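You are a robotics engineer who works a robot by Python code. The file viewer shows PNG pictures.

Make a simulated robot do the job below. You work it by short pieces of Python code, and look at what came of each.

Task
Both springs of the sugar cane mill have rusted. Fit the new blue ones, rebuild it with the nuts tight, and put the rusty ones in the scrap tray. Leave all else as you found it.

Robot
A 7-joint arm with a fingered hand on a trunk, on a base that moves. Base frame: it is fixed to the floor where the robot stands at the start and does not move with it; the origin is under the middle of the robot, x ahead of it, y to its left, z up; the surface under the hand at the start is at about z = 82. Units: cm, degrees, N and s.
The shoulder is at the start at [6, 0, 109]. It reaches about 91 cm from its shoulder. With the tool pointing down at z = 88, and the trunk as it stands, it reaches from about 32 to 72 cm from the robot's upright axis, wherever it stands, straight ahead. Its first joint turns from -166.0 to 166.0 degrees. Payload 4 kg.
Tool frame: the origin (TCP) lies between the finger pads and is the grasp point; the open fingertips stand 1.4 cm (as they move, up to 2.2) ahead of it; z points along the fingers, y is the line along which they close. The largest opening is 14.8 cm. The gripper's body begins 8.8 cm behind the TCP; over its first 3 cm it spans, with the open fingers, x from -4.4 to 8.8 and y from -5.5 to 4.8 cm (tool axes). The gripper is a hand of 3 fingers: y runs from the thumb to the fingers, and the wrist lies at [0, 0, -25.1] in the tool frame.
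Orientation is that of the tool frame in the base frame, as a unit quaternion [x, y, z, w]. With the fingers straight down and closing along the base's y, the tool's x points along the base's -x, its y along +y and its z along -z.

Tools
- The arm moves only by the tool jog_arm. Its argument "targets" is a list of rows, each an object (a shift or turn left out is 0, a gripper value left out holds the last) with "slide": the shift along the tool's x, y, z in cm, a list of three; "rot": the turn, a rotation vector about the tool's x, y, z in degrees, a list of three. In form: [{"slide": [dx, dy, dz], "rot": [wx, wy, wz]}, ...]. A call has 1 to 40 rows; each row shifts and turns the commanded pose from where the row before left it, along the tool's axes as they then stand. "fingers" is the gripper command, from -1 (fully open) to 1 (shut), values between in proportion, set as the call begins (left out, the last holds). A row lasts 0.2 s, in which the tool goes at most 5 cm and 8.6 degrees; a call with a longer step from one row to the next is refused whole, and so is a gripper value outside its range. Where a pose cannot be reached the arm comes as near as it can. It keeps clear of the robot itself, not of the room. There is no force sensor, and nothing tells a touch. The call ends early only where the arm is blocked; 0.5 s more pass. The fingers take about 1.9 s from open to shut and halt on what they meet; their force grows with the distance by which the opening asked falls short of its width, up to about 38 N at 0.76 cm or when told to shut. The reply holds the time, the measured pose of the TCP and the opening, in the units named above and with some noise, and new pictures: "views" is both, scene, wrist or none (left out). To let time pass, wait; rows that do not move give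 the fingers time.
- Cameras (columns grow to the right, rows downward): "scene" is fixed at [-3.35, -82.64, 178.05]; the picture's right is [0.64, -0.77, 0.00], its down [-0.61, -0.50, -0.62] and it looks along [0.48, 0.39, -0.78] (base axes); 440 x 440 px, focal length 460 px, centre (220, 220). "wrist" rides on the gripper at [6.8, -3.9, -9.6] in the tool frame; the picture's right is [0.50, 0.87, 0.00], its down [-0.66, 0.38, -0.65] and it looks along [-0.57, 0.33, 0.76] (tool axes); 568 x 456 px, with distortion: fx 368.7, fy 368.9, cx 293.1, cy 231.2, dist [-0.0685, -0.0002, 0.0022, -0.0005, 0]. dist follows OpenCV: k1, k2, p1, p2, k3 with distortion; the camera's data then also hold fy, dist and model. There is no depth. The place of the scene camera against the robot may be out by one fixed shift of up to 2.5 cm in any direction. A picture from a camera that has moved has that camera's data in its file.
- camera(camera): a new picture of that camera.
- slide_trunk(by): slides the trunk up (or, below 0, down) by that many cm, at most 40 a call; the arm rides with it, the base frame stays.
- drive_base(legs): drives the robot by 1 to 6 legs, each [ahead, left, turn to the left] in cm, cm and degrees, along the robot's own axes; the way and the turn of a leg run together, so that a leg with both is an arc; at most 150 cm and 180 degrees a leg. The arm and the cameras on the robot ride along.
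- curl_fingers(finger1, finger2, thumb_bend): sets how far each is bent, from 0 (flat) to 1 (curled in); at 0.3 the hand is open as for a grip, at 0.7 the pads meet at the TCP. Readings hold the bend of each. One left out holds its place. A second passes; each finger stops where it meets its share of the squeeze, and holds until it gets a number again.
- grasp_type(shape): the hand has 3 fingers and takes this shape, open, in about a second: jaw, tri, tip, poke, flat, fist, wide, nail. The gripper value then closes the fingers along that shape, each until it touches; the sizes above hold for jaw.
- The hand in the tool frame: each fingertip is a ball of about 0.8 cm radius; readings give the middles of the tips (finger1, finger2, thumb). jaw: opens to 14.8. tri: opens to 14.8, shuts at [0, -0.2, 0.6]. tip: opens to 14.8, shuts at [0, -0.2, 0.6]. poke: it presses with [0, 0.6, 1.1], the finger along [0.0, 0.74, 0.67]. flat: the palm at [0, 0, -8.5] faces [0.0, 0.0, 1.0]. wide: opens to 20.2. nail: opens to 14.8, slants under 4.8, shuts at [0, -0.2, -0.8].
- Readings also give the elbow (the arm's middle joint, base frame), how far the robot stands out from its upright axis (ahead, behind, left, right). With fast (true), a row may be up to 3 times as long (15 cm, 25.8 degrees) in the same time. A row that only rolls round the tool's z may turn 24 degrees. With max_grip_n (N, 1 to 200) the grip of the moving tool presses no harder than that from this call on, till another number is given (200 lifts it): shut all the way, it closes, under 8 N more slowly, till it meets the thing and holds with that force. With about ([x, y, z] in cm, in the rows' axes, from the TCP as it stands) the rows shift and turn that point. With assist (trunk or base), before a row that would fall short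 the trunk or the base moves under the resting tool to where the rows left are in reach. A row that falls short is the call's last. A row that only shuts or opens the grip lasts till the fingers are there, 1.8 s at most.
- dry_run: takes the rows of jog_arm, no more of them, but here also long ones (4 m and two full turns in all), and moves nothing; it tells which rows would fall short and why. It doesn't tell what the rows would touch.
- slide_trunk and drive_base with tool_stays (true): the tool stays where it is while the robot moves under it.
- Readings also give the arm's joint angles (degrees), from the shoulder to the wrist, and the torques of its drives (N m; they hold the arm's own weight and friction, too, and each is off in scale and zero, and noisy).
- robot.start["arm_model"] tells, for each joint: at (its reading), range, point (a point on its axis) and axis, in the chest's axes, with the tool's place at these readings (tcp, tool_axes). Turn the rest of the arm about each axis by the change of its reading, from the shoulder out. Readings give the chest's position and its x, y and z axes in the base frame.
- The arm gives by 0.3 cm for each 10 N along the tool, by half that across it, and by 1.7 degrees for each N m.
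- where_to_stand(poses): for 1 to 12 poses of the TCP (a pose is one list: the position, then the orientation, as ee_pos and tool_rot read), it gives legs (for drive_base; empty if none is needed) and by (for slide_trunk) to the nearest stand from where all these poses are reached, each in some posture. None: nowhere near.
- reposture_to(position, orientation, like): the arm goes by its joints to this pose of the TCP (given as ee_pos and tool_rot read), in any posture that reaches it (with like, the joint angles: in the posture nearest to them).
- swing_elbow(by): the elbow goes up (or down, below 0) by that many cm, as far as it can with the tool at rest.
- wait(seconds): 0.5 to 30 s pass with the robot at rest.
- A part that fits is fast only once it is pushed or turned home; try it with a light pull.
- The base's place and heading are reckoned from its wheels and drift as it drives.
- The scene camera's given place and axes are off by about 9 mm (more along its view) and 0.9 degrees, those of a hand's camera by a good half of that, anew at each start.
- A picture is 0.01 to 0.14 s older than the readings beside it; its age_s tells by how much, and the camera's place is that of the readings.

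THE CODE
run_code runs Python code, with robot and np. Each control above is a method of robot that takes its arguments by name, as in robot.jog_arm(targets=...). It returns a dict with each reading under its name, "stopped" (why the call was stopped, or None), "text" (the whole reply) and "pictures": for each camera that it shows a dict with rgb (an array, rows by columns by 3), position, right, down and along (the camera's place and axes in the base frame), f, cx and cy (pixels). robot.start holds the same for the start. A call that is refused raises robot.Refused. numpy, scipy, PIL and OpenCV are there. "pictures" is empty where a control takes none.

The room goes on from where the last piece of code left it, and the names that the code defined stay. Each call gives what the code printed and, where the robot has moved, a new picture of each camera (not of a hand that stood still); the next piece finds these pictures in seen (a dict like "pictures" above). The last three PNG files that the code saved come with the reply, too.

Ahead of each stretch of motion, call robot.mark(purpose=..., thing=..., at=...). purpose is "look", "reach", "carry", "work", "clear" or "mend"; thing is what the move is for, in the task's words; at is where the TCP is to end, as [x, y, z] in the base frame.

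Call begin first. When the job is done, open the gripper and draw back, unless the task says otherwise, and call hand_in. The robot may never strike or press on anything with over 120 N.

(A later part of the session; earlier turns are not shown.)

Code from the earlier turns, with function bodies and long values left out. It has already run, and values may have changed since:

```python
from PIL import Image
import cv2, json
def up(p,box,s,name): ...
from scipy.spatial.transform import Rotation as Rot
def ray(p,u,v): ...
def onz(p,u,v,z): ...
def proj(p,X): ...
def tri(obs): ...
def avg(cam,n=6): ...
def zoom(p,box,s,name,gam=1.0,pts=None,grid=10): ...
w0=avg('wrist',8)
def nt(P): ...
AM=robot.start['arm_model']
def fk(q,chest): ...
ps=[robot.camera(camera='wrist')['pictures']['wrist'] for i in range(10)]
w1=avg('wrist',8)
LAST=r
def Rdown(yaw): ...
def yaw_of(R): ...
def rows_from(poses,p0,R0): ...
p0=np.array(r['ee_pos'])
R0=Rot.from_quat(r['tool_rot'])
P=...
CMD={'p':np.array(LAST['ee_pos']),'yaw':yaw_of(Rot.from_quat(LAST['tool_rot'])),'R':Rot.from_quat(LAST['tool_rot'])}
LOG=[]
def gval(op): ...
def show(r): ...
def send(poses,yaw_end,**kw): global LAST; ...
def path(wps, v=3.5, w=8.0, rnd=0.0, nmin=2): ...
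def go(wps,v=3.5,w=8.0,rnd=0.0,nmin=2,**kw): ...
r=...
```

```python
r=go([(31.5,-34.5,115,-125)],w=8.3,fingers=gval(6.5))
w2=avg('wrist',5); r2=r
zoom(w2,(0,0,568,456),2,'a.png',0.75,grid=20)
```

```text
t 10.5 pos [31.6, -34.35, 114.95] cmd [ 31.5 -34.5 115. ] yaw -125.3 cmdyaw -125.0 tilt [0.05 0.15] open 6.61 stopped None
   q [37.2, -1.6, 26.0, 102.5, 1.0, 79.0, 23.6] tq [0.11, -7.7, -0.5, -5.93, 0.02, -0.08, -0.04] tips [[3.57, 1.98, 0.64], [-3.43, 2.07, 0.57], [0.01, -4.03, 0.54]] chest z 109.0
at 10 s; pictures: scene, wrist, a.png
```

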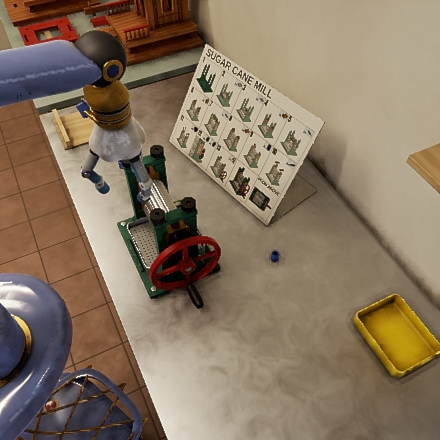

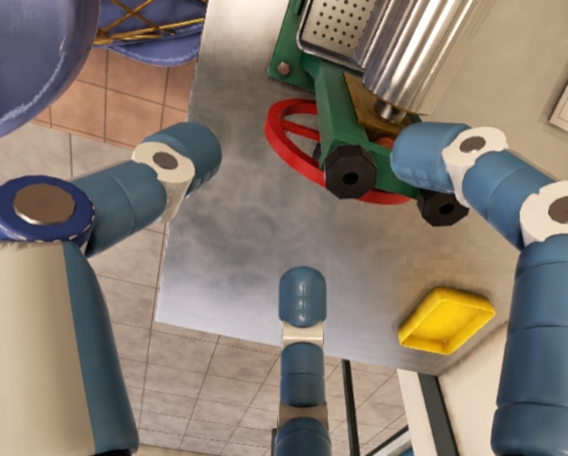

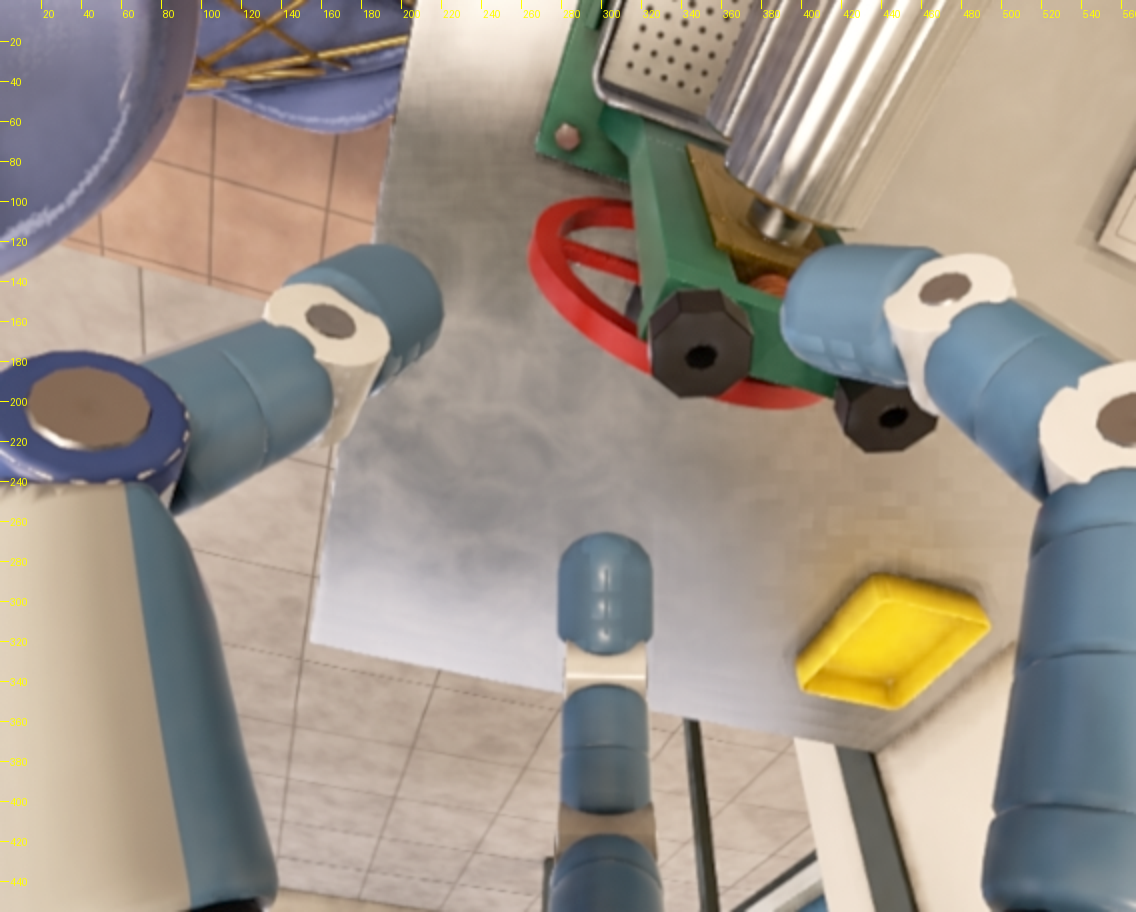

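```python
def dark_center(p,u,v,rad=12,frac=0.5):
    a=p['rgb'].astype(float).sum(2); u0,v0=int(round(u)),int(round(v))
    sub=a[v0-rad:v0+rad+1,u0-rad:u0+rad+1]
    lo=np.percentile(sub,2); hi=np.median(np.r_[sub[0],sub[-1],sub[:,0],sub[:,-1]])
    m=(sub<lo+(hi-lo)*frac).astype(np.uint8)
    n,lab=cv2.connectedComponents(m); 
    best=None
    for k in range(1,n):
        ys,xs=np.nonzero(lab==k); d=np.hypot(xs.mean()-rad,ys.mean()-rad)
        if len(xs)>5 and (best is None or d<best[0]): best=(d,xs.mean()+u0-rad,ys.mean()+v0-rad,len(xs))
    return round(best[1],2),round(best[2],2)
c1=dark_center(w1,119.5,110.5); c2=dark_center(w2,350.5,177.5); d2=dark_center(w2,446,208,10)
a1=dark_center(w1,283,263,8); b1=dark_center(w1,227,292,7)
print(c1,c2,d2,a1,b1)
X,e=tri([(w1,*c1),(w2,*c2)]); print(X,e)
print(onz(w1,*a1,X[2]),onz(w1,*b1,X[2]),onz(w2,*d2,X[2]))
zoom(w2,(310,120,480,235),6.5,'a.png',0.6,pts=[c2,d2])
```

```text
(np.float64(120.0), np.float64(110.27)) (np.float64(350.01), np.float64(178.25)) (np.float64(446.47), np.float64(208.53)) (np.float64(282.3), np.float64(263.47)) (np.float64(225.97), np.float64(292.16))
[ 34.44 -38.26 106.21] [0.48, 0.48]
[ 41.07 -22.22 106.21] [ 47.1  -24.96 106.21] [ 40.92 -41.51 106.21]
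at 10 s; pictures: a.png
```

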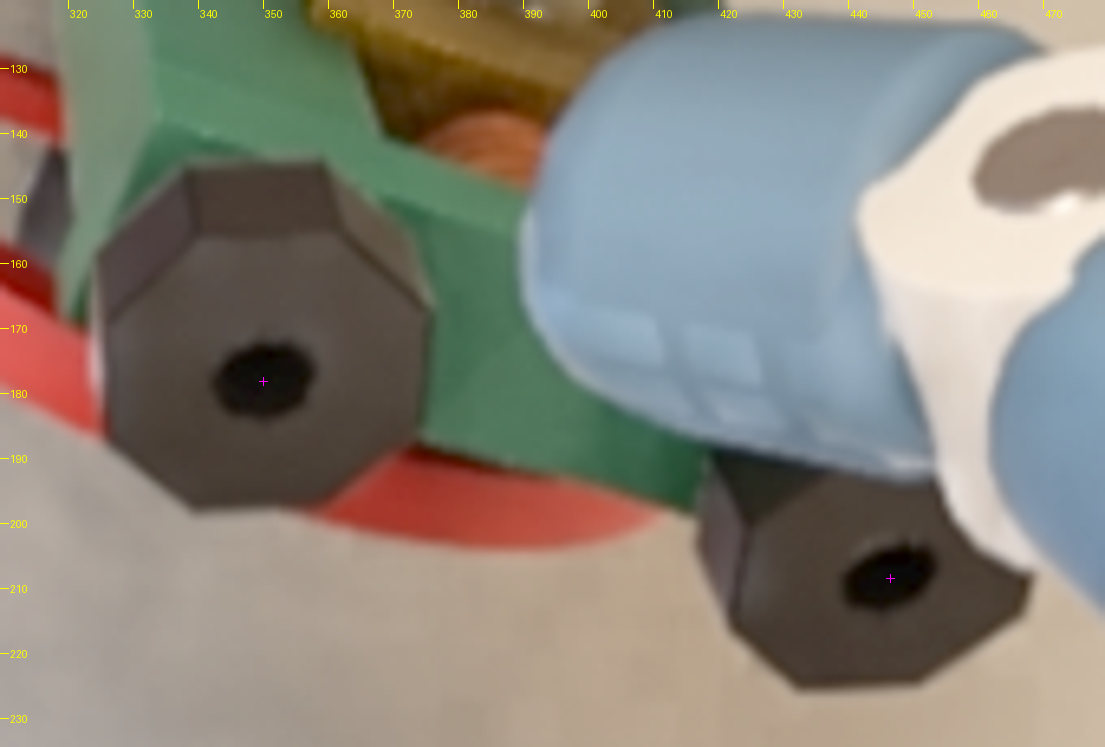

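```python
r=go([(34.4,-38.3,110.3,-266)],w=8.3)
w3=avg('wrist',5); r3=r
zoom(w3,(0,0,568,456),2,'a.png',0.75,grid=20)
```

```text
t 14.7 pos [34.44, -38.25, 110.4] cmd [ 34.4 -38.3 110.3] yaw 94.0 cmdyaw -266.0 tilt [ 0.25 -0.07] open 6.61 stopped None
   q [38.2, 6.3, 24.9, 102.6, -2.8, 71.5, 163.4] tq [0.09, -8.65, -0.16, -6.11, -0.02, 0.04, -0.01] tips [[3.57, 1.98, 0.64], [-3.43, 2.07, 0.57], [0.01, -4.03, 0.54]] chest z 108.98
at 15 s; pictures: scene, wrist, a.png
```

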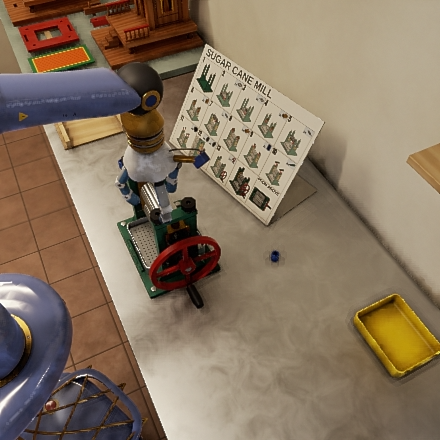

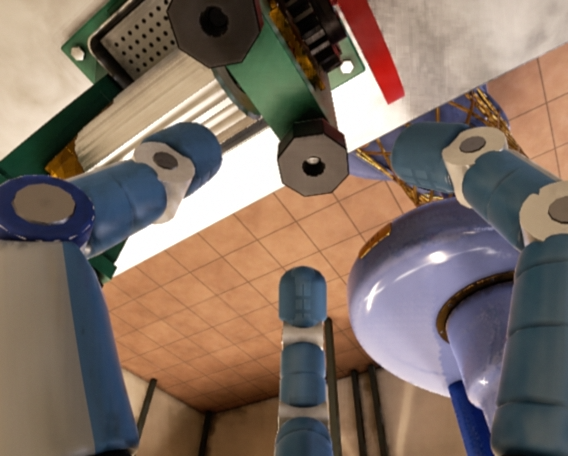

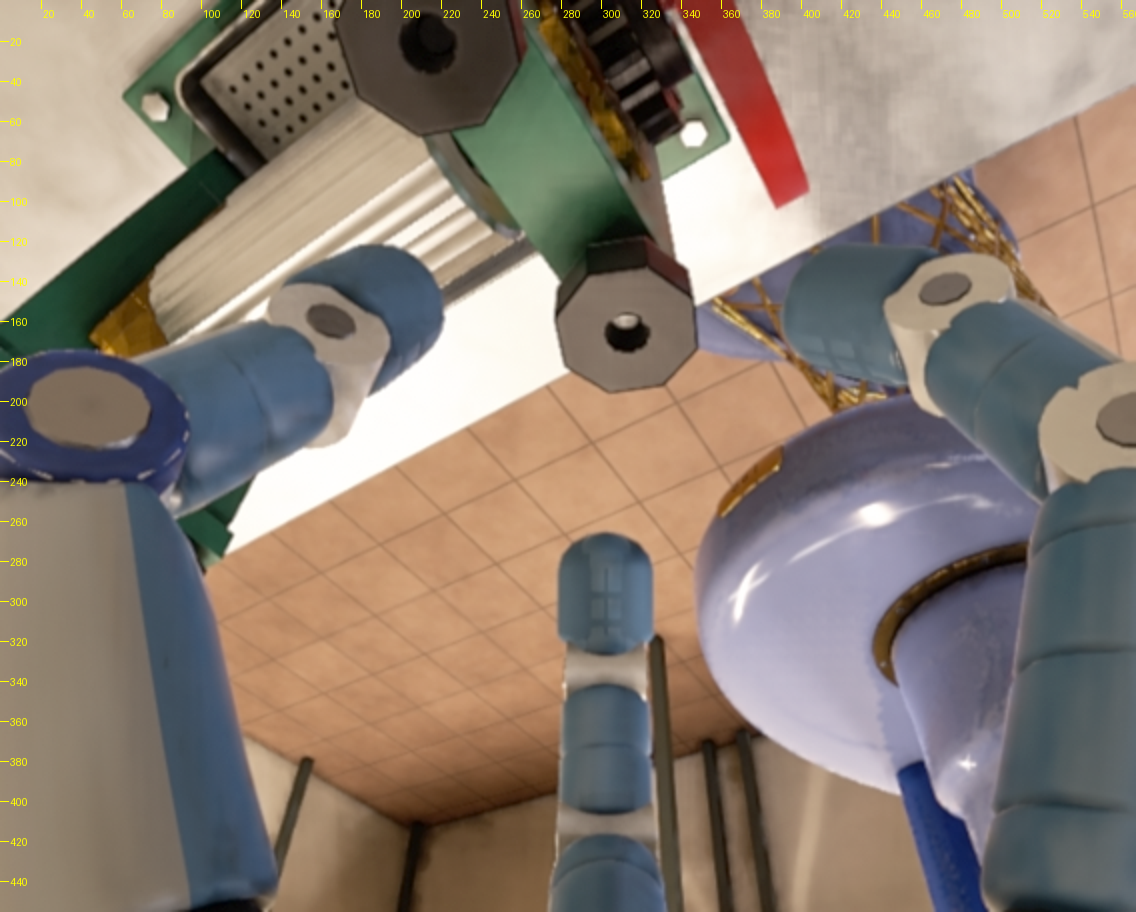

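```python
def montage(items,name,cols=3):
    ims=[]
    for p,(u,v),h,s,g in items:
        zoom(p,(int(u-h),int(v-h),int(u+h),int(v+h)),s,'/tmp/t.png',g,grid=5 if h<=20 else 10); ims.append(Image.open('/tmp/t.png').copy())
    w=max(i.width for i in ims);h=max(i.height for i in ims)
    M=Image.new('RGB',(w*cols,h*((len(ims)+cols-1)//cols)))
    for k,i in enumerate(ims): M.paste(i,((k%cols)*w,(k//cols)*h))
    M.save(name)
montage([(w1,(327,134),18,11,1),(w2,(277,70),18,11,1),(w3,(72,51),18,11,1),(w3,(354,67),18,11,1),(w3,(313,164),18,11,.7),(w3,(213,20),18,11,.5),(w1,(120,110),18,11,.6),(w1,(282,263),18,11,.6),(w1,(226,290),18,11,.6)],'a.png')
zoom(w3,(265,105,365,205),10,'b.png',0.6)
```

```text
at 15 s; pictures: t.png, a.png, b.png
```

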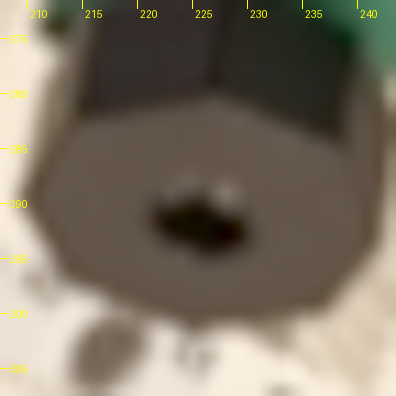

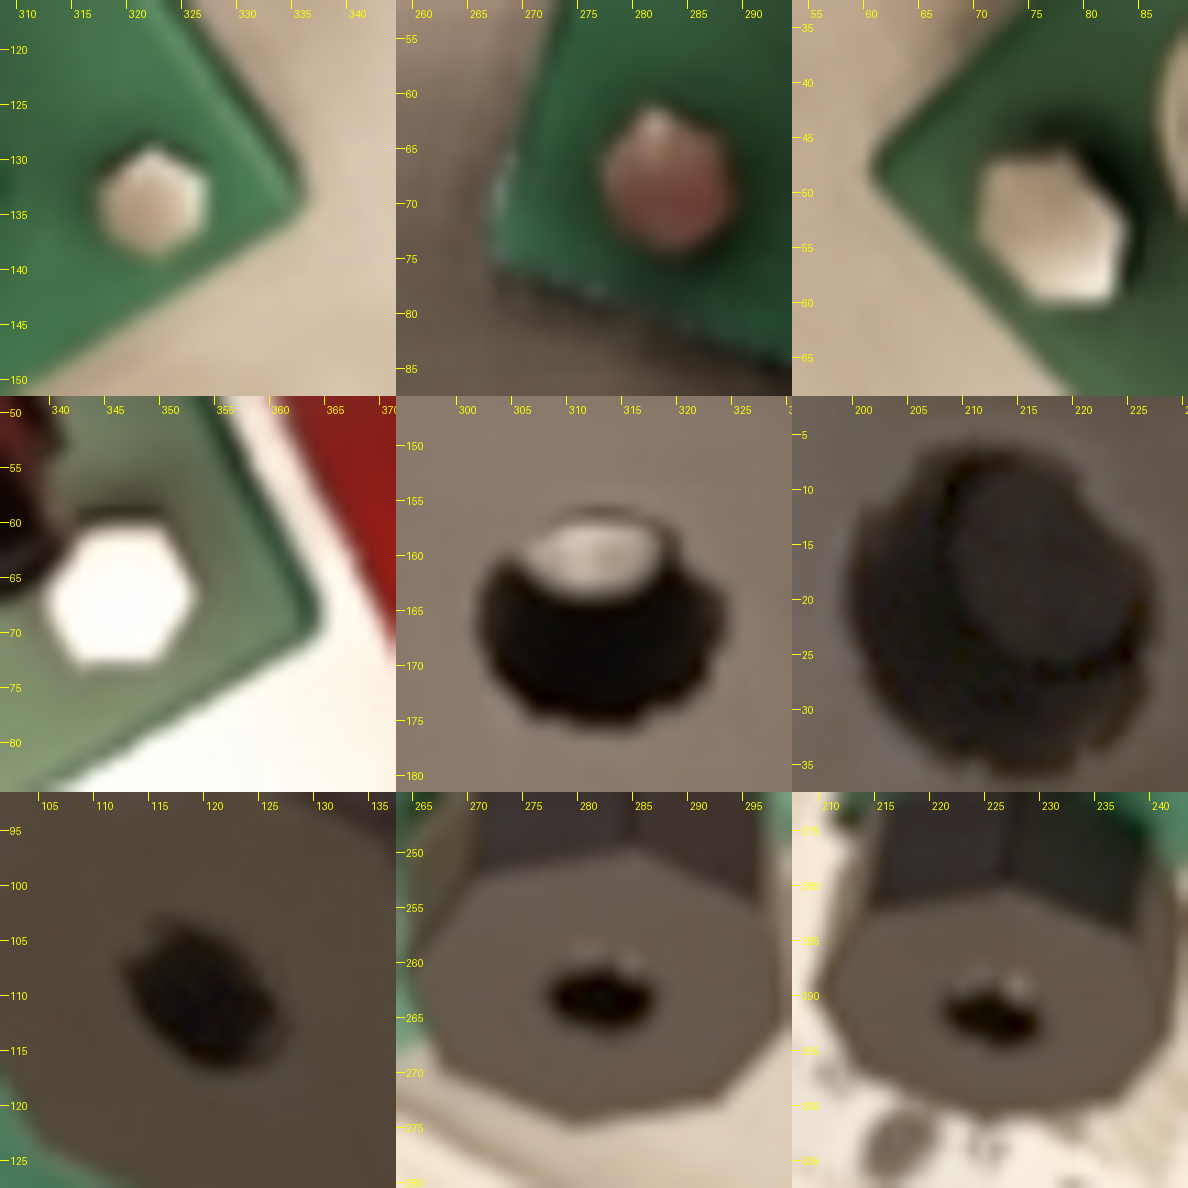

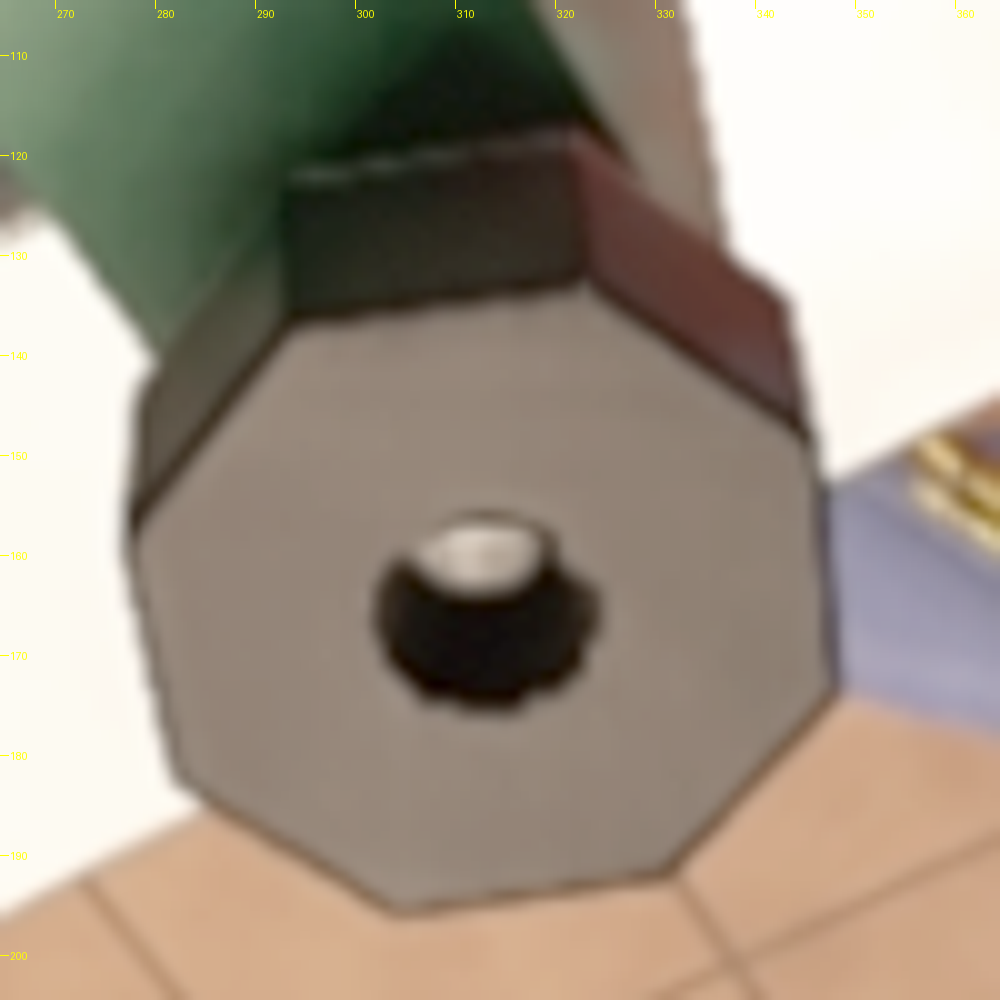

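```python
from scipy.optimize import least_squares
def camR(p): 
    M=np.stack([p['right'],p['down'],p['along']],1); U,_,Vt=np.linalg.svd(M); return U@Vt
def fixcam(p,he,dv=None):
    R=camR(p); q=dict(p)
    pos=np.array(p['position'])+R@he[:3]; R=R@Rot.from_rotvec(np.radians(he[3:6])).as_matrix()
    if dv is not None:
        pos=pos+dv[:3]; R=Rot.from_rotvec(np.radians(dv[3:])).as_matrix()@R
    q['position']=pos;q['right'],q['down'],q['along']=R.T
    return q
VIEWS={'w1':w1,'w2':w2,'w3':w3}
OBS=[('w1','C',120.0,109.9),('w1','A',282.3,262.3),('w1','B',225.6,290.8),('w1','bL',322.3,134.5),('w1','cL',335.5,134.3),
('w2','C',349.9,177.7),('w2','D',446.3,207.9),('w2','bR',283.5,69.3),('w2','cR',267.3,75.5),
('w3','C',312.8,165.8),('w3','D',213.2,21.2),('w3','bL',76.6,53.6),('w3','cL',61,48.5),('w3','bR',346.4,66.8),('w3','cR',363.5,69.5)]
PT={'A':[41,-22,106],'B':[47,-25,106],'C':[34.4,-38.3,106],'D':[41,-41,106],'bL':[38,-19,83.5],'cL':[37,-17,83],'bR':[29,-39,83.5],'cR':[27,-40,83]}
def BA(extra=None,verbose=True):
    vn=list(VIEWS);pn=list(PT)
    def unpack(x):
        he=x[:6];dv=dict(zip(vn,x[6:6+6*len(vn)].reshape(-1,6)));P=dict(zip(pn,x[6+6*len(vn):].reshape(-1,3)));return he,dv,P
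    def res(x):
        he,dv,P=unpack(x);cams={k:fixcam(VIEWS[k],he,dv[k]) for k in vn};R=[]
        for v,n,u,w in OBS: R+=list((proj(cams[v],P[n])[0]-[u,w])/0.5)
        R+=list(he[:3]/0.4)+list(he[3:]/0.5)
        for k in vn: R+=list(dv[k][:3]/0.05)+list(dv[k][3:]/0.1)
        for k in 'ABD': R.append((P[k][2]-P['C'][2])/0.03)
        R+=list((P['B']-P['A']-P['D']+P['C'])[:2]/0.02); R.append((P['B']-P['A'])@(P['A']-P['C'])/18/0.02)
        R+=[(P['bL'][2]-P['bR'][2])/0.03,(P['cL'][2]-P['cR'][2])/0.03]
        if extra: R+=extra(he,P)
        return np.array(R)
    x0=np.r_[np.zeros(6+6*len(vn)),np.array([PT[k] for k in pn],float).ravel()]
    s=least_squares(res,x0); he,dv,P=unpack(s.x); sd=np.sqrt(np.diag(np.linalg.inv(s.jac.T@s.jac))); hs,_,Ps=unpack(sd)
    if verbose:
        print('cost',s.cost,'he',he,'sd',hs)
        for k in pn: print(k,P[k],Ps[k])
        print('res',(s.fun[:2*len(OBS)]*0.5).round(1)); print({k:v for k,v in dv.items()})
    return he,dv,P
HE,DV,PP=BA()
print(np.linalg.norm(PP['A']-PP['B']),np.linalg.norm(PP['A']-PP['C']),np.degrees(np.arctan2(*(PP['B']-PP['A'])[1::-1])))
c=fixcam(w3,HE,DV['w3'])
vs=[onz(c,*uv,PP['C'][2]) for uv in ((293.3,136.8),(323,133),(345,149),(348,173.5),(331.5,192),(304,196),(282,182),(277.7,158.5))]
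print(np.mean(vs,0),[round(np.linalg.norm(v-np.mean(vs,0)),2) for v in vs],[round(np.degrees(np.arctan2(*(v-np.mean(vs,0))[1::-1])),1) for v in vs])
for h in (1.0,1.2,1.4,1.6): print(h,proj(c,[vs[0]-[0,0,h],vs[1]-[0,0,h]]).ravel())
```

```text
cost 7801.970391955126 he [ 1.31  3.02  2.55  6.14 -8.11  6.55] sd [0.06 0.27 0.31 0.11 0.22 0.3 ]
A [ 41.64 -26.52 109.33] [0.11 0.09 0.43]
B [ 45.68 -29.31 109.48] [0.13 0.1  0.43]
C [ 33.02 -38.09 109.35] [0.04 0.05 0.43]
D [ 37.07 -40.71 109.27] [0.07 0.08 0.43]
bL [ 71.04 -14.3   29.21] [1.19 0.55 2.74]
cL [86.67 -4.65 -1.71] [2.16 1.05 4.73]
bR [ 17.26 -38.81  29.23] [0.48 0.18 2.74]
cR [  5.97 -40.56  -1.7 ] [1.05 0.28 4.73]
res [  0.3  -7.   -3.2   0.    5.   -2.4  -4.4  11.8  -6.6  16.9   3.6   1.8   1.1   2.5  -7.6  -5.   -9.4  -8.3  -4.5   4.    1.2  -1.2   8.1   2.1  11.8   3.2
  -1.8  -8.1  -0.6 -11.6]
{'w1': array([-0.54, -0.23, -0.42,  0.22, -5.46, -1.95]), 'w2': array([ 0.37, -0.32,  0.53,  3.68,  2.42, -0.94]), 'w3': array([ 0.17,  0.55, -0.11, -4.28,  3.4 ,  2.46])}
4.912692728394661 14.430707302116973 -34.751163849177715
[ 32.95 -38.27 109.35] [np.float64(1.11), np.float64(1.06), np.float64(1.09), np.float64(1.13), np.float64(1.09), np.float64(1.06), np.float64(1.1), np.float64(1.11)] [np.float64(-30.3), np.float64(-78.1), np.float64(-124.6), np.float64(-167.6), np.float64(150.4), np.float64(101.7), np.float64(54.9), np.float64(13.0)]
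1.0 [292.06 126.96 319.57 123.42]
1.2 [291.84 125.17 318.94 121.68]
1.4 [291.62 123.42 318.33 119.98]
1.6 [291.4  121.73 317.74 118.33]
at 15 s; pictures: none, as the robot has not moved
```

```python
for v,n,u,w in OBS:
    P=onz(VIEWS[v],u,w,106 if n in 'ABCD' else 83.3); print(v,n,P,nt(P))
```

```text
w1 C [ 34.11 -37.94 106.  ] [ 46.63 -20.71 106.  ]
w1 A [ 41.13 -22.19 106.  ] [ 46.61  -3.46 106.  ]
w1 B [ 47.18 -24.99 106.  ] [ 53.27  -3.54 106.  ]
w1 bL [ 37.91 -18.48  83.3 ] [42.15 -1.39 83.3 ]
w1 cL [ 37.   -16.97  83.3 ] [40.71 -0.38 83.3 ]
w2 C [ 34.77 -38.83 106.  ] [ 47.59 -21.24 106.  ]
w2 D [ 41.   -41.63 106.  ] [ 54.43 -21.26 106.  ]
w2 bR [ 30.35 -38.9   83.3 ] [ 43.59 -23.12  83.3 ]
w2 cR [ 28.51 -39.4   83.3 ] [ 42.11 -24.32  83.3 ]
w3 C [ 33.64 -38.39 106.  ] [ 46.38 -21.31 106.  ]
w3 D [ 39.82 -41.15 106.  ] [ 53.15 -21.3  106.  ]
w3 bL [ 51.25 -25.64  83.3 ] [57.25 -2.48 83.3 ]
w3 cL [ 52.71 -25.31  83.3 ] [58.45 -1.58 83.3 ]
w3 bR [ 28.85 -38.74  83.3 ] [ 42.15 -23.58  83.3 ]
w3 cR [ 27.32 -39.48  83.3 ] [ 41.06 -24.88  83.3 ]
at 15 s; pictures: none, as the robot has not moved
```

```python
OBS=[(v,{'bL':'bB','cL':'cB'}[n] if v=='w3' and n in('bL','cL') else n,u,w) for v,n,u,w in OBS]
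PT.update(bB=[51,-25.6,83.5],cB=[52.7,-25.3,83])
def extra(he,P):
    n=(P['B']-P['A']);n=n/np.linalg.norm(n);t=(P['A']-P['C']);t=t/np.linalg.norm(t);c=(P['B']+P['C'])/2;R=[]
    for a in 'bc':
        R+=[(P[a+'B'][2]-P[a+'L'][2])/0.03,(P[a+'B']-P[a+'L'])@t/0.05,(P[a+'R']-P[a+'L'])@n/0.05,((P[a+'B']+P[a+'L'])/2-c)@n/0.1,((P[a+'R']+P[a+'L'])/2-c)@t/0.3]
    return R
HE,DV,PP=BA(extra)
print(np.linalg.norm(PP['A']-PP['B']),np.linalg.norm(PP['A']-PP['C']),np.degrees(np.arctan2(*(PP['B']-PP['A'])[1::-1])))
c=fixcam(w3,HE,DV['w3'])
vs=[onz(c,*uv,PP['C'][2]) for uv in ((293.3,136.8),(323,133),(345,149),(348,173.5),(331.5,192),(304,196),(282,182),(277.7,158.5))]
print(np.mean(vs,0),np.array([np.linalg.norm(v-np.mean(vs,0)) for v in vs]),np.array([np.degrees(np.arctan2(*(v-np.mean(vs,0))[1::-1])) for v in vs]))
for h in (1.0,1.2,1.4,1.6): print(h,proj(c,[vs[0]-[0,0,h],vs[1]-[0,0,h]]).ravel())
def tool2base(r,X): return np.array(r['ee_pos'])+Rot.from_quat(r['tool_rot']).apply(X)
def ball(c,X,rad):
    d=X-c['position'];d/=np.linalg.norm(d);a=np.cross(d,[0,0,1]);a/=np.linalg.norm(a);b=np.cross(d,a)
    return proj(c,[X+rad*(np.cos(t)*a+np.sin(t)*b) for t in np.linspace(0,2*np.pi,16,endpoint=False)])
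pts=np.concatenate([ball(c,X,0.8) for X in tool2base(r3,r3['fingertips'])])
zoom(w3,(120,100,480,340),3.3,'a.png',0.8,pts=pts,grid=20)
```

```text
cost 4.785396697635431 he [-0.38 -0.05 -0.04  0.11 -0.26 -0.49] sd [0.09 0.28 0.32 0.19 0.28 0.29]
A [ 41.   -22.87 106.32] [0.13 0.14 0.44]
B [ 47.06 -25.53 106.33] [0.17 0.14 0.44]
C [ 34.2  -38.38 106.33] [0.05 0.06 0.44]
D [ 40.26 -41.04 106.34] [0.11 0.09 0.44]
bL [ 38.03 -19.31  83.59] [0.14 0.19 0.59]
cL [ 37.33 -17.59  82.95] [0.15 0.21 0.6 ]
bR [ 29.6  -38.56  83.59] [0.08 0.08 0.59]
cR [ 27.82 -39.23  82.95] [0.09 0.09 0.6 ]
bB [ 51.8  -25.36  83.59] [0.22 0.2  0.59]
cB [ 53.5  -24.69  82.95] [0.24 0.21 0.6 ]
res [ 0.2  0.  -0.3 -0.1  0.1  0.4 -0.2 -0.1  0.  -0.1  0.1  0.1 -0.2 -0.1 -0.5  0.1  0.6 -0.3  0.1  0.  -0.1 -0.1 -0.1  0.1 -0.   0.  -0.3 -0.1  0.5  0.1]
{'w1': array([ 0.01,  0.01,  0.  , -0.  , -0.04, -0.  ]), 'w2': array([-0.01,  0.01, -0.02,  0.05,  0.01, -0.02]), 'w3': array([ 0.  , -0.02,  0.01,  0.  ,  0.02,  0.03])}
6.613608627063824 16.93826408325007 -23.704450619099383
[ 34.19 -38.38 106.33] [1.59 1.56 1.53 1.56 1.58 1.6  1.57 1.54] [ -23.95  -68.72 -113.36 -158.9   157.48  111.22   65.48   20.84]
1.0 [293.59 126.22 321.79 122.54]
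1.2 [293.65 124.23 321.57 120.58]
1.4 [293.7  122.28 321.34 118.65]
1.6 [293.76 120.37 321.13 116.76]
at 15 s; pictures: a.png
```

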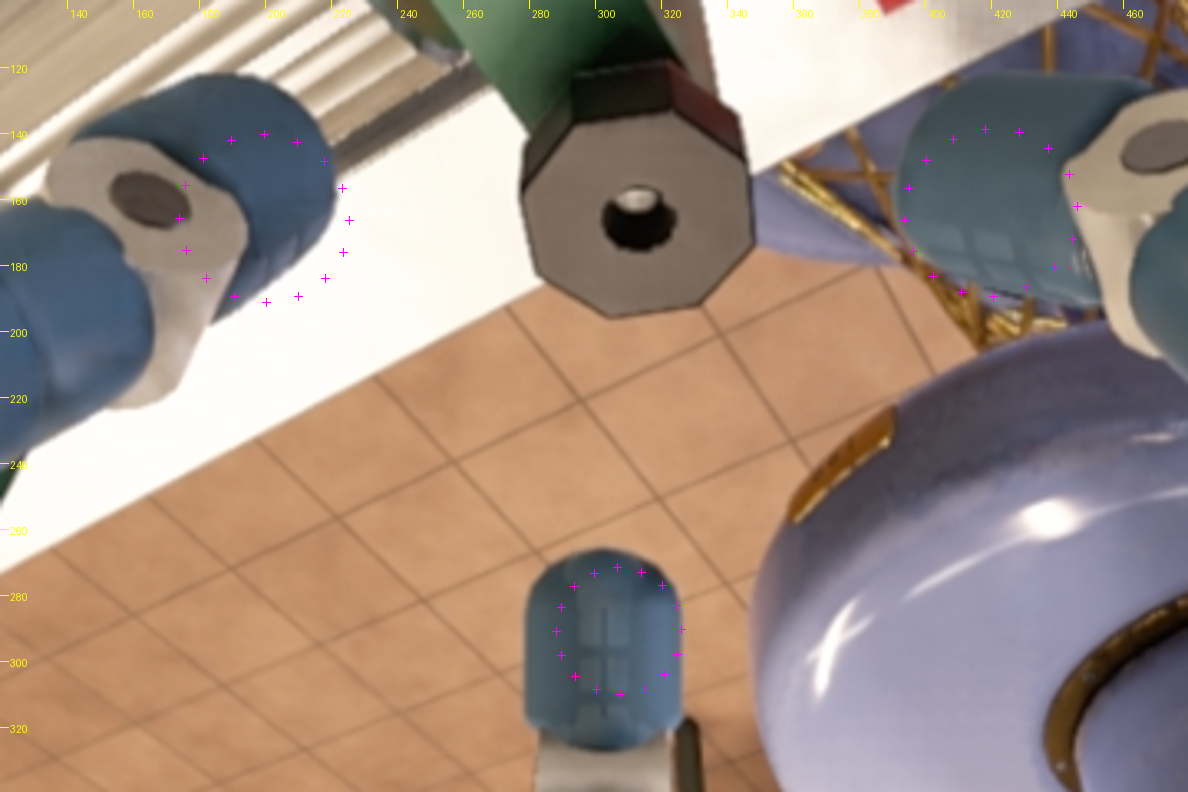

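```python
montage([(w3,(180,165),55,5.3,.7),(w3,(435,165),55,5.3,.7),(w3,(302,310),55,5.3,.7),(w2,(435,165),55,5.3,.7)],'a.png',2)
```

```text
at 15 s; pictures: t.png, a.png
```

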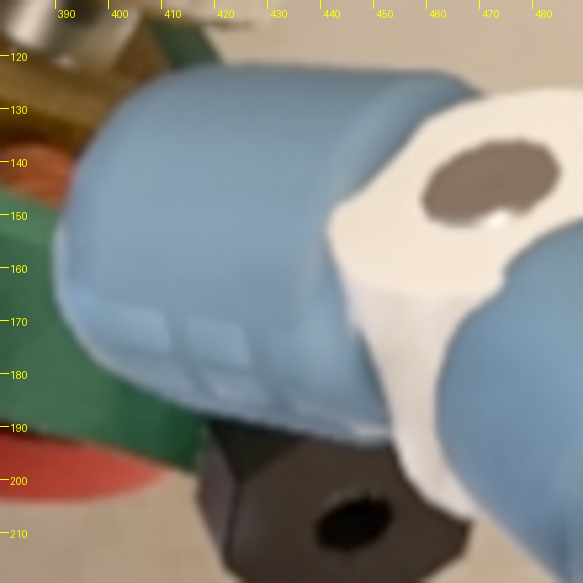

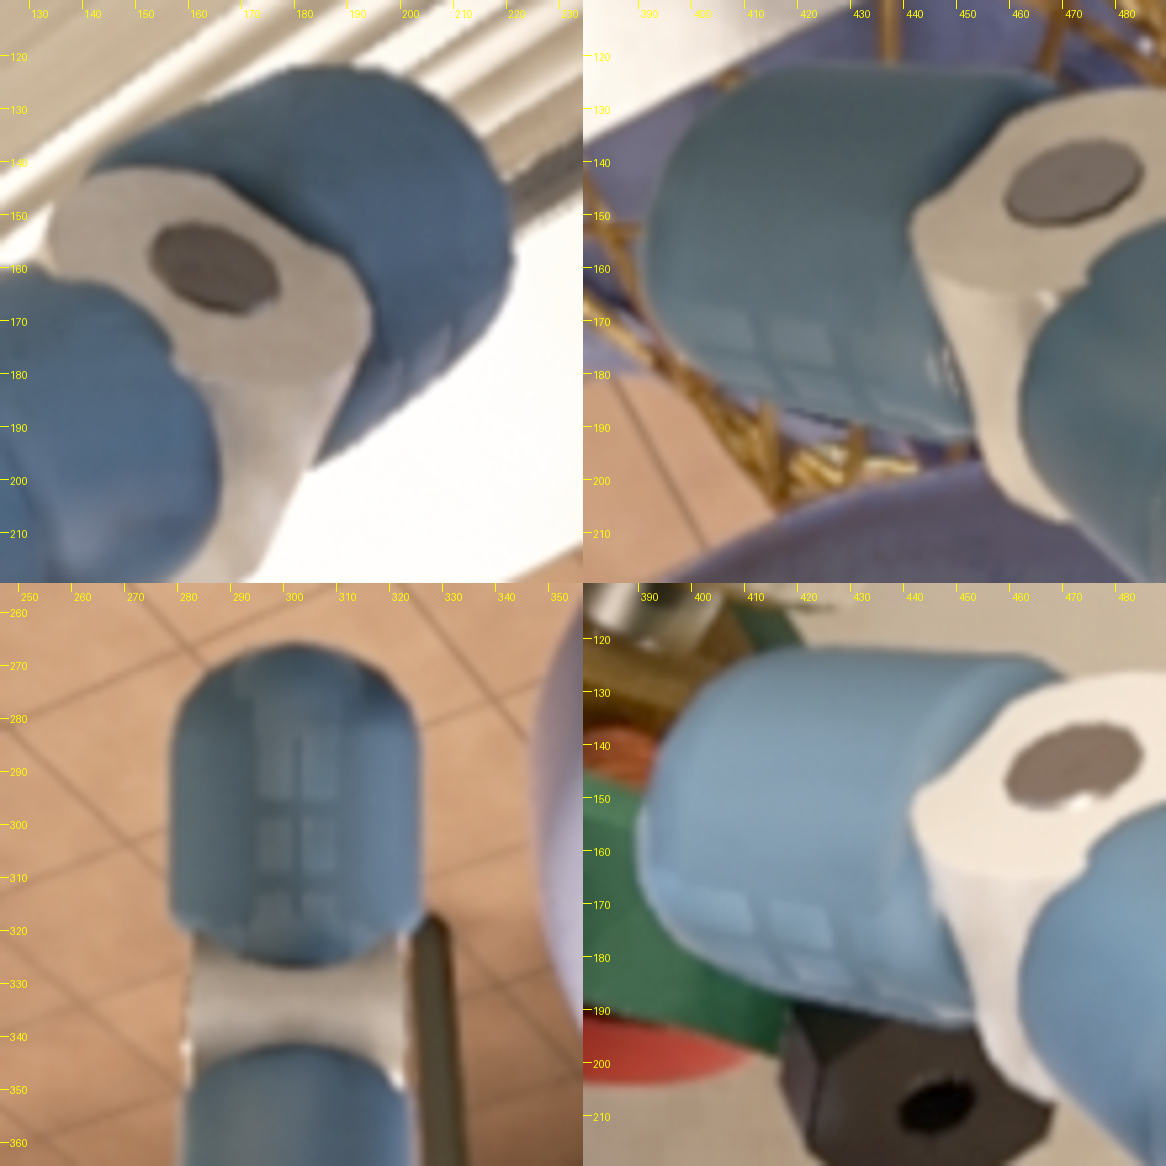

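```python
SIL={2:[(185,122),(200,124.5),(211,133),(218,144),(221.5,158),(218,169),(211,177)],0:[(420,121.5),(405,125.5),(395,138),(390,155),(392,168),(400,179),(415,186.5)],
1:[(278.5,288),(280.5,278),(289,269.3),(302,265.5),(315,269),(323.5,278),(326,288)]}
c=fixcam(w3,HE,DV['w3']); Rt=Rot.from_quat(r3['tool_rot']); pt=np.array(r3['ee_pos'])
for k,S in SIL.items():
    rays=[ray(c,*uv) for uv in S]
    for rad in (0.9,0.95,1.0):
        f=lambda X:[np.linalg.norm(np.cross(X-o,d))-rad for o,d in rays]
        s=least_squares(f,tool2base(r3,r3['fingertips'][k])); print(k,rad,Rt.inv().apply(s.x-pt),r3['fingertips'][k],np.abs(s.fun).max().round(3))
print(Rt.inv().apply(w3['position']-pt),Rt.inv().apply(c['position']-pt))
for w_,r_ in ((w0,robot.start),(w2,r2),(w3,r3)): print(Rot.from_quat(r_['tool_rot']).inv().apply(w_['position']-r_['ee_pos']), (Rot.from_quat(r_['tool_rot']).inv().as_matrix()@camR(w_)).T.round(4).tolist())
```

```text
2 0.9 [ 0.77 -4.48 -0.32] [0.01, -4.03, 0.54] 0.026
2 0.95 [ 0.44 -4.48  0.19] [0.01, -4.03, 0.54] 0.028
2 1.0 [ 0.11 -4.49  0.71] [0.01, -4.03, 0.54] 0.029
0 0.9 [ 4.25  1.06 -0.64] [3.57, 1.98, 0.64] 0.031
0 0.95 [ 4.12  1.36 -0.14] [3.57, 1.98, 0.64] 0.032
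0 1.0 [3.98 1.66 0.35] [3.57, 1.98, 0.64] 0.034
1 0.9 [-2.37  1.18 -0.52] [-3.43, 2.07, 0.57] 0.017
1 0.95 [-2.87  1.49 -0.02] [-3.43, 2.07, 0.57] 0.018
1 1.0 [-3.38  1.8   0.49] [-3.43, 2.07, 0.57] 0.019
[ 6.86 -4.04 -9.58] [ 6.75 -4.4  -9.6 ]
[ 6.92 -3.97 -9.74] [[0.4985, 0.8669, -0.0004], [-0.6564, 0.3771, -0.6534], [-0.5662, 0.326, 0.757]]
[ 6.73 -3.76 -9.75] [[0.5025, 0.8645, -0.0013], [-0.655, 0.3798, -0.6532], [-0.5642, 0.3291, 0.7572]]
[ 6.86 -4.04 -9.58] [[0.4986, 0.8668, 0.0013], [-0.6558, 0.3782, -0.6534], [-0.5669, 0.3249, 0.757]]
at 15 s; pictures: none, as the robot has not moved
```

```python
C0=np.array([6.8,-3.925,-9.63])
al=np.array([-0.5661,0.3268,0.7570]); al/=np.linalg.norm(al); rt=np.array([0.5,np.sqrt(3)/2,0]); al-=rt*(al@rt); al/=np.linalg.norm(al)
RC0=np.stack([rt,np.cross(al,rt),al],1)
def toolpose(p):
    R=Rot.from_matrix(camR(p)@RC0.T); return np.array(p['position'])-R.apply(C0),R
def tp(p):
    P,R=toolpose(p); return 'true %s yaw %.2f tilt %s'%(P,yaw_of(R),np.degrees(R.as_matrix()[:2,2]))
for w_ in (w0,w1,w2,w3): print(tp(w_))
for r_ in (robot.start,r2,r3):
    P,R,_=fk(r_['joint angles'],np.zeros(3)); Rc=np.array(r_['chest axes']).T
    print(Rc@P+r_['chest position'],np.degrees((Rc@R)[:2,2]))
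import re
def cmd_probe():
    # commanded pose, read from dry_run's fingertip report with dithering (nothing moves)
    out=[];rng=np.random.default_rng(0)
    for i in range(12):
        s=rng.uniform(-1,1,3); t=robot.dry_run(targets=[{'slide':list(map(float,s))}])['text']
        T=np.array(eval(t[t.index('[['):t.index(']]')+2])); out.append(T-CMD['R'].apply(s))
    return np.mean(out,0)
T=cmd_probe(); print(T, T-CMD['R'].apply(LAST['fingertips']))
```

```text
true [ 27.26 -28.75 119.  ] yaw 0.01 tilt [-0.02  0.01]
true [ 27.4  -28.97 118.95] yaw -0.17 tilt [0.11 0.03]
true [ 31.73 -34.5  115.06] yaw -125.16 tilt [0.12 0.17]
true [ 34.58 -38.29 110.35] yaw 93.88 tilt [ 0.32 -0.04]
[ 27.33 -28.55 119.02] [0.03 0.03]
[ 31.47 -34.46 115.07] [-0.    0.28]
[ 34.37 -38.35 110.34] [ 0.2  -0.07]
[[ 32.69 -41.99 109.76]
 [ 32.21 -35.02 109.76]
 [ 38.44 -38.09 109.76]] [[ 34.42 -38.29 110.4 ]
 [ 34.51 -38.29 110.33]
 [ 34.42 -38.36 110.3 ]]
at 15 s; pictures: scene, wrist
```

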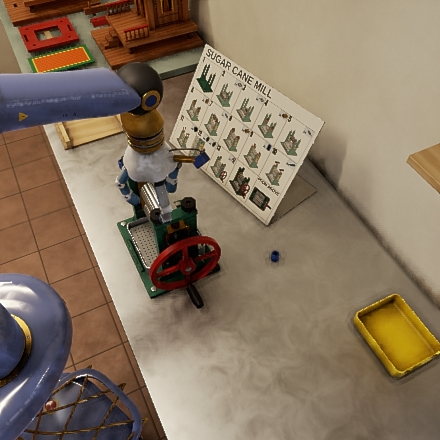

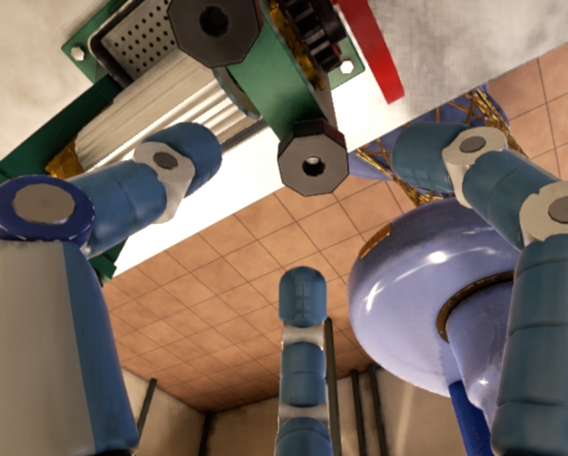

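```python
r=go([(34.12,-38.39,106.55,-266)],v=1.6,fingers=gval(4.4))
w4=avg('wrist',4); r4=r; print(tp(w4))
c=fixcam(w4,HE); P,R=toolpose(w4)
zoom(w4,(170,110,450,350),4,'a.png',0.7,pts=np.r_[proj(c,PP['C']),proj(c,[[P[0],P[1],PP['C'][2]]])],grid=20)
```

```text
t 16.1 pos [34.14, -38.42, 106.54] cmd [ 34.12 -38.39 106.55] yaw 94.1 cmdyaw -266.0 tilt [0.08 0.08] open 4.38 stopped None
   q [37.6, 7.8, 24.3, 107.9, -3.4, 65.0, 163.6] tq [0.04, -10.16, 0.3, -5.67, -0.01, -0.1, -0.07] tips [[2.78, 1.58, 0.67], [-2.67, 1.6, 0.71], [0.01, -3.16, 0.58]] chest z 108.97
true [ 34.21 -38.46 106.54] yaw 94.12 tilt [0.06 0.1 ]
at 16 s; pictures: scene, wrist, a.png
```

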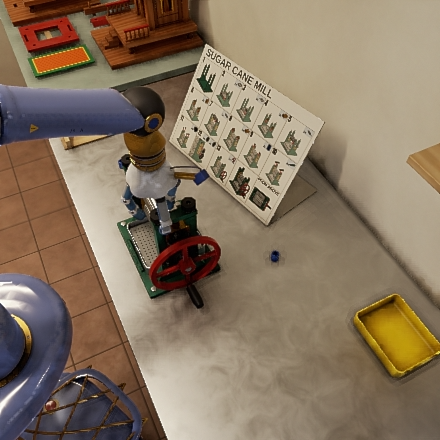

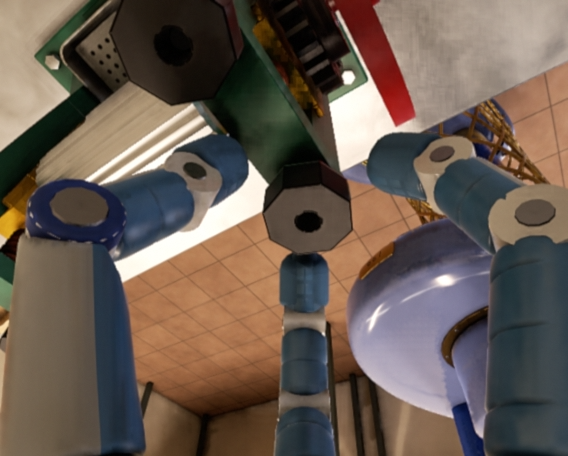

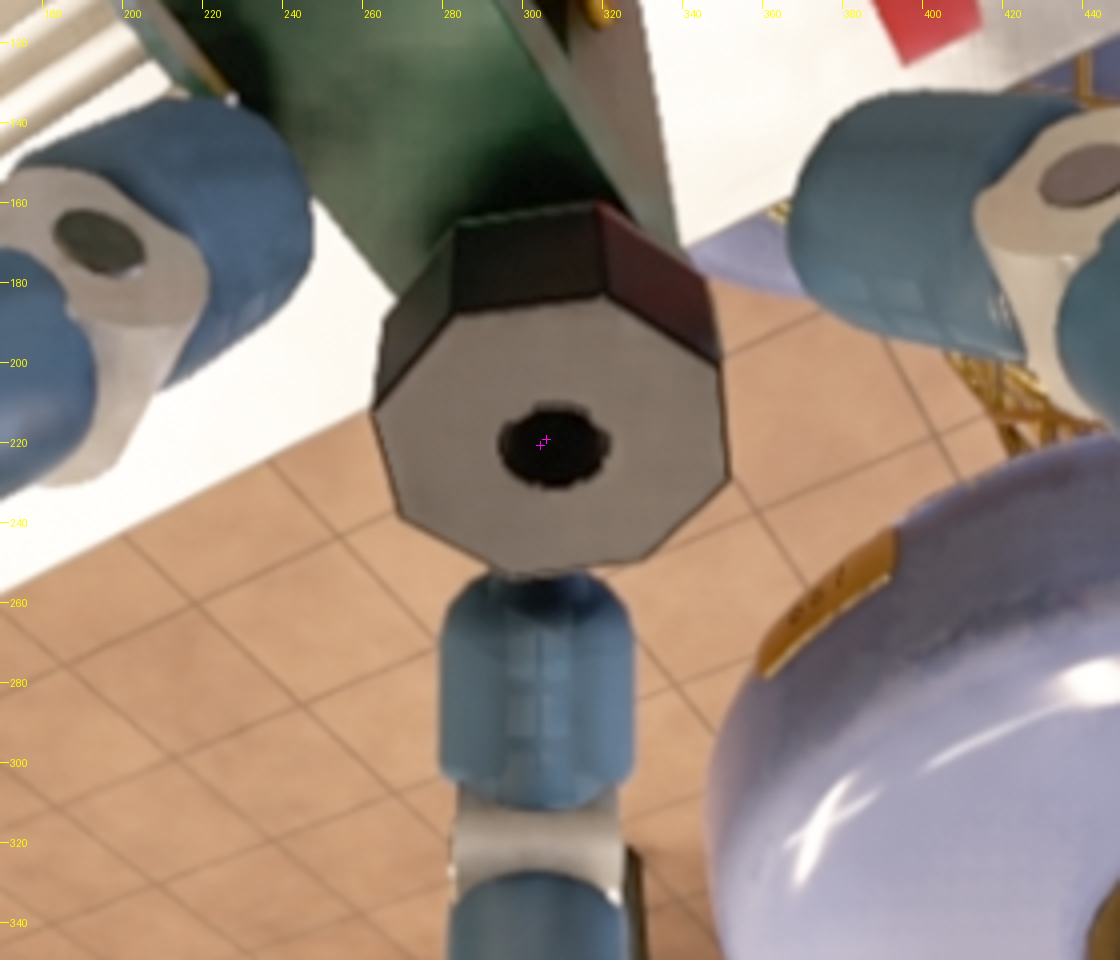

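```python
def grip(g,**kw):
    return send([(CMD['p'],CMD['R'])],CMD['yaw'],fingers=g,**kw)
r=grip(1.0)
w5=avg('wrist',4); r5=r; print(tp(w5))
zoom(w5,(170,110,450,350),4,'a.png',0.7,grid=20)
```

```text
t 17.6 pos [34.37, -38.37, 106.5] cmd [ 34.12 -38.39 106.55] yaw 94.1 cmdyaw -266.0 tilt [0.08 0.08] open 2.56 stopped None
   q [37.7, 7.8, 24.3, 107.9, -3.5, 64.9, 163.5] tq [-0.91, -10.03, 0.61, -6.4, 0.16, 0.27, 0.03] tips [[1.79, 0.96, 0.52], [-1.79, 1.1, 0.44], [-0.05, -1.82, 0.44]] chest z 108.97
true [ 34.25 -38.55 106.32] yaw 94.15 tilt [0.14 0.03]
at 18 s; pictures: scene, wrist, a.png
```

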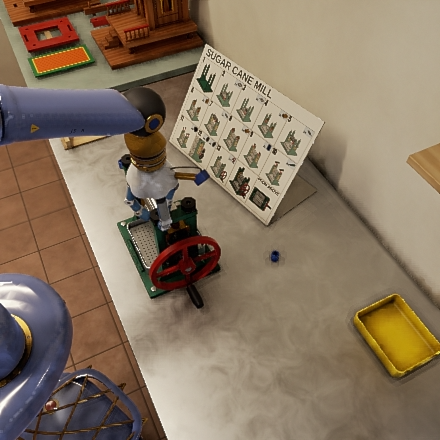

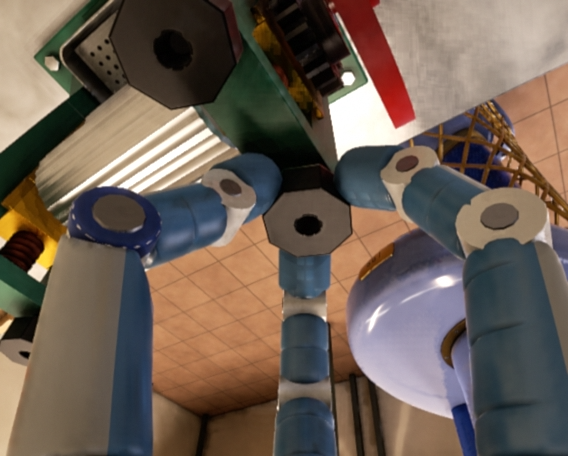

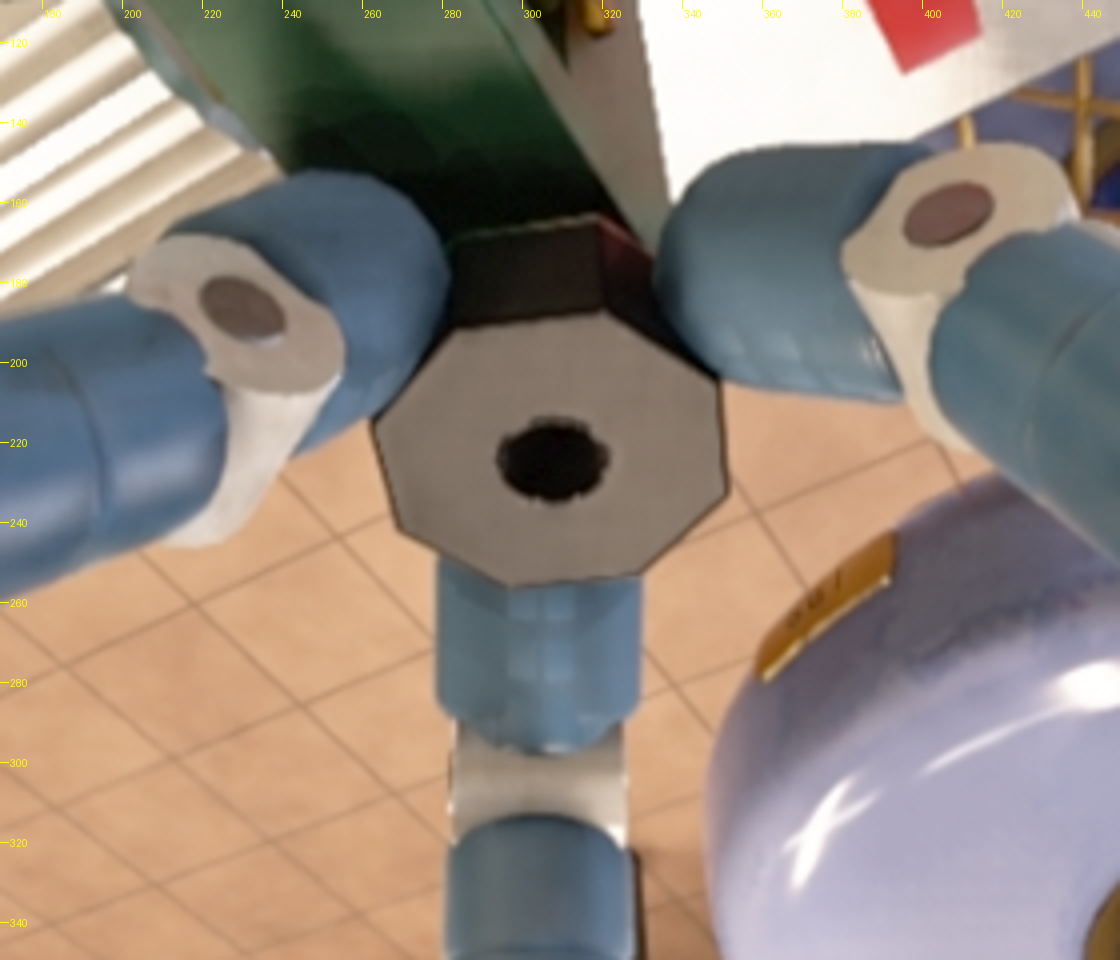

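```python
def turn(deg,dz=0.0,step=20.0,**kw):
    # roll about the (vertical) tool axis, deg>0 = CCW from above; the rise goes in the slow first and last rows
    a=abs(deg); s=np.sign(deg)
    if a<=40:
        n=max(2,int(np.ceil(a/8.0))); st=[a/n]*n; zs=[dz/n]*n
    else:
        m=int(np.ceil((a-24)/step)); st=[4,8]+[(a-24)/m]*m+[8,4]; zs=[dz/4]*2+[0]*m+[dz/4]*2
    rows=[{'slide':[0,0,-float(z)],'rot':[0,0,-float(s*x)]} if z else {'rot':[0,0,-float(s*x)]} for x,z in zip(st,zs)]
    return rawsend(rows,deg,**kw)
def rawsend(rows,dyaw,**kw):
    global LAST
    r=robot.jog_arm(targets=rows,**kw)
    for w_ in rows:
        CMD['p']=CMD['p']+CMD['R'].apply(w_.get('slide',[0,0,0])); CMD['R']=CMD['R']*Rot.from_rotvec(np.radians(w_.get('rot',[0,0,0])))
    CMD['yaw']+=dyaw; LAST=r; LOG.append({k:v for k,v in r.items() if k!='pictures'}); show(r); return r
robot.mark(purpose='work',thing='nut of the sugar cane mill',at=[34.2,-38.4,106.8])
r=turn(90,0.05,step=14)
w6=avg('wrist',4); r6=r; print(tp(w6))
zoom(w6,(170,110,450,350),4,'a.png',0.7,grid=20)
```

```text
t 19.8 pos [34.33, -38.31, 106.47] cmd [ 34.12 -38.39 106.6 ] yaw -176.2 cmdyaw -176.0 tilt [-0.11 -0.  ] open 2.57 stopped None
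   q [41.5, 8.2, 28.8, 107.8, -4.4, 65.2, 74.9] tq [1.55, -11.49, -1.01, -6.82, -0.94, 0.37, 0.0] tips [[1.73, 0.97, 0.57], [-1.75, 0.99, 0.45], [-0.05, -1.82, 0.44]] chest z 109.03
true [ 34.26 -38.37 106.32] yaw -176.26 tilt [-0.22  0.  ]
at 20 s; pictures: scene, wrist, a.png
```

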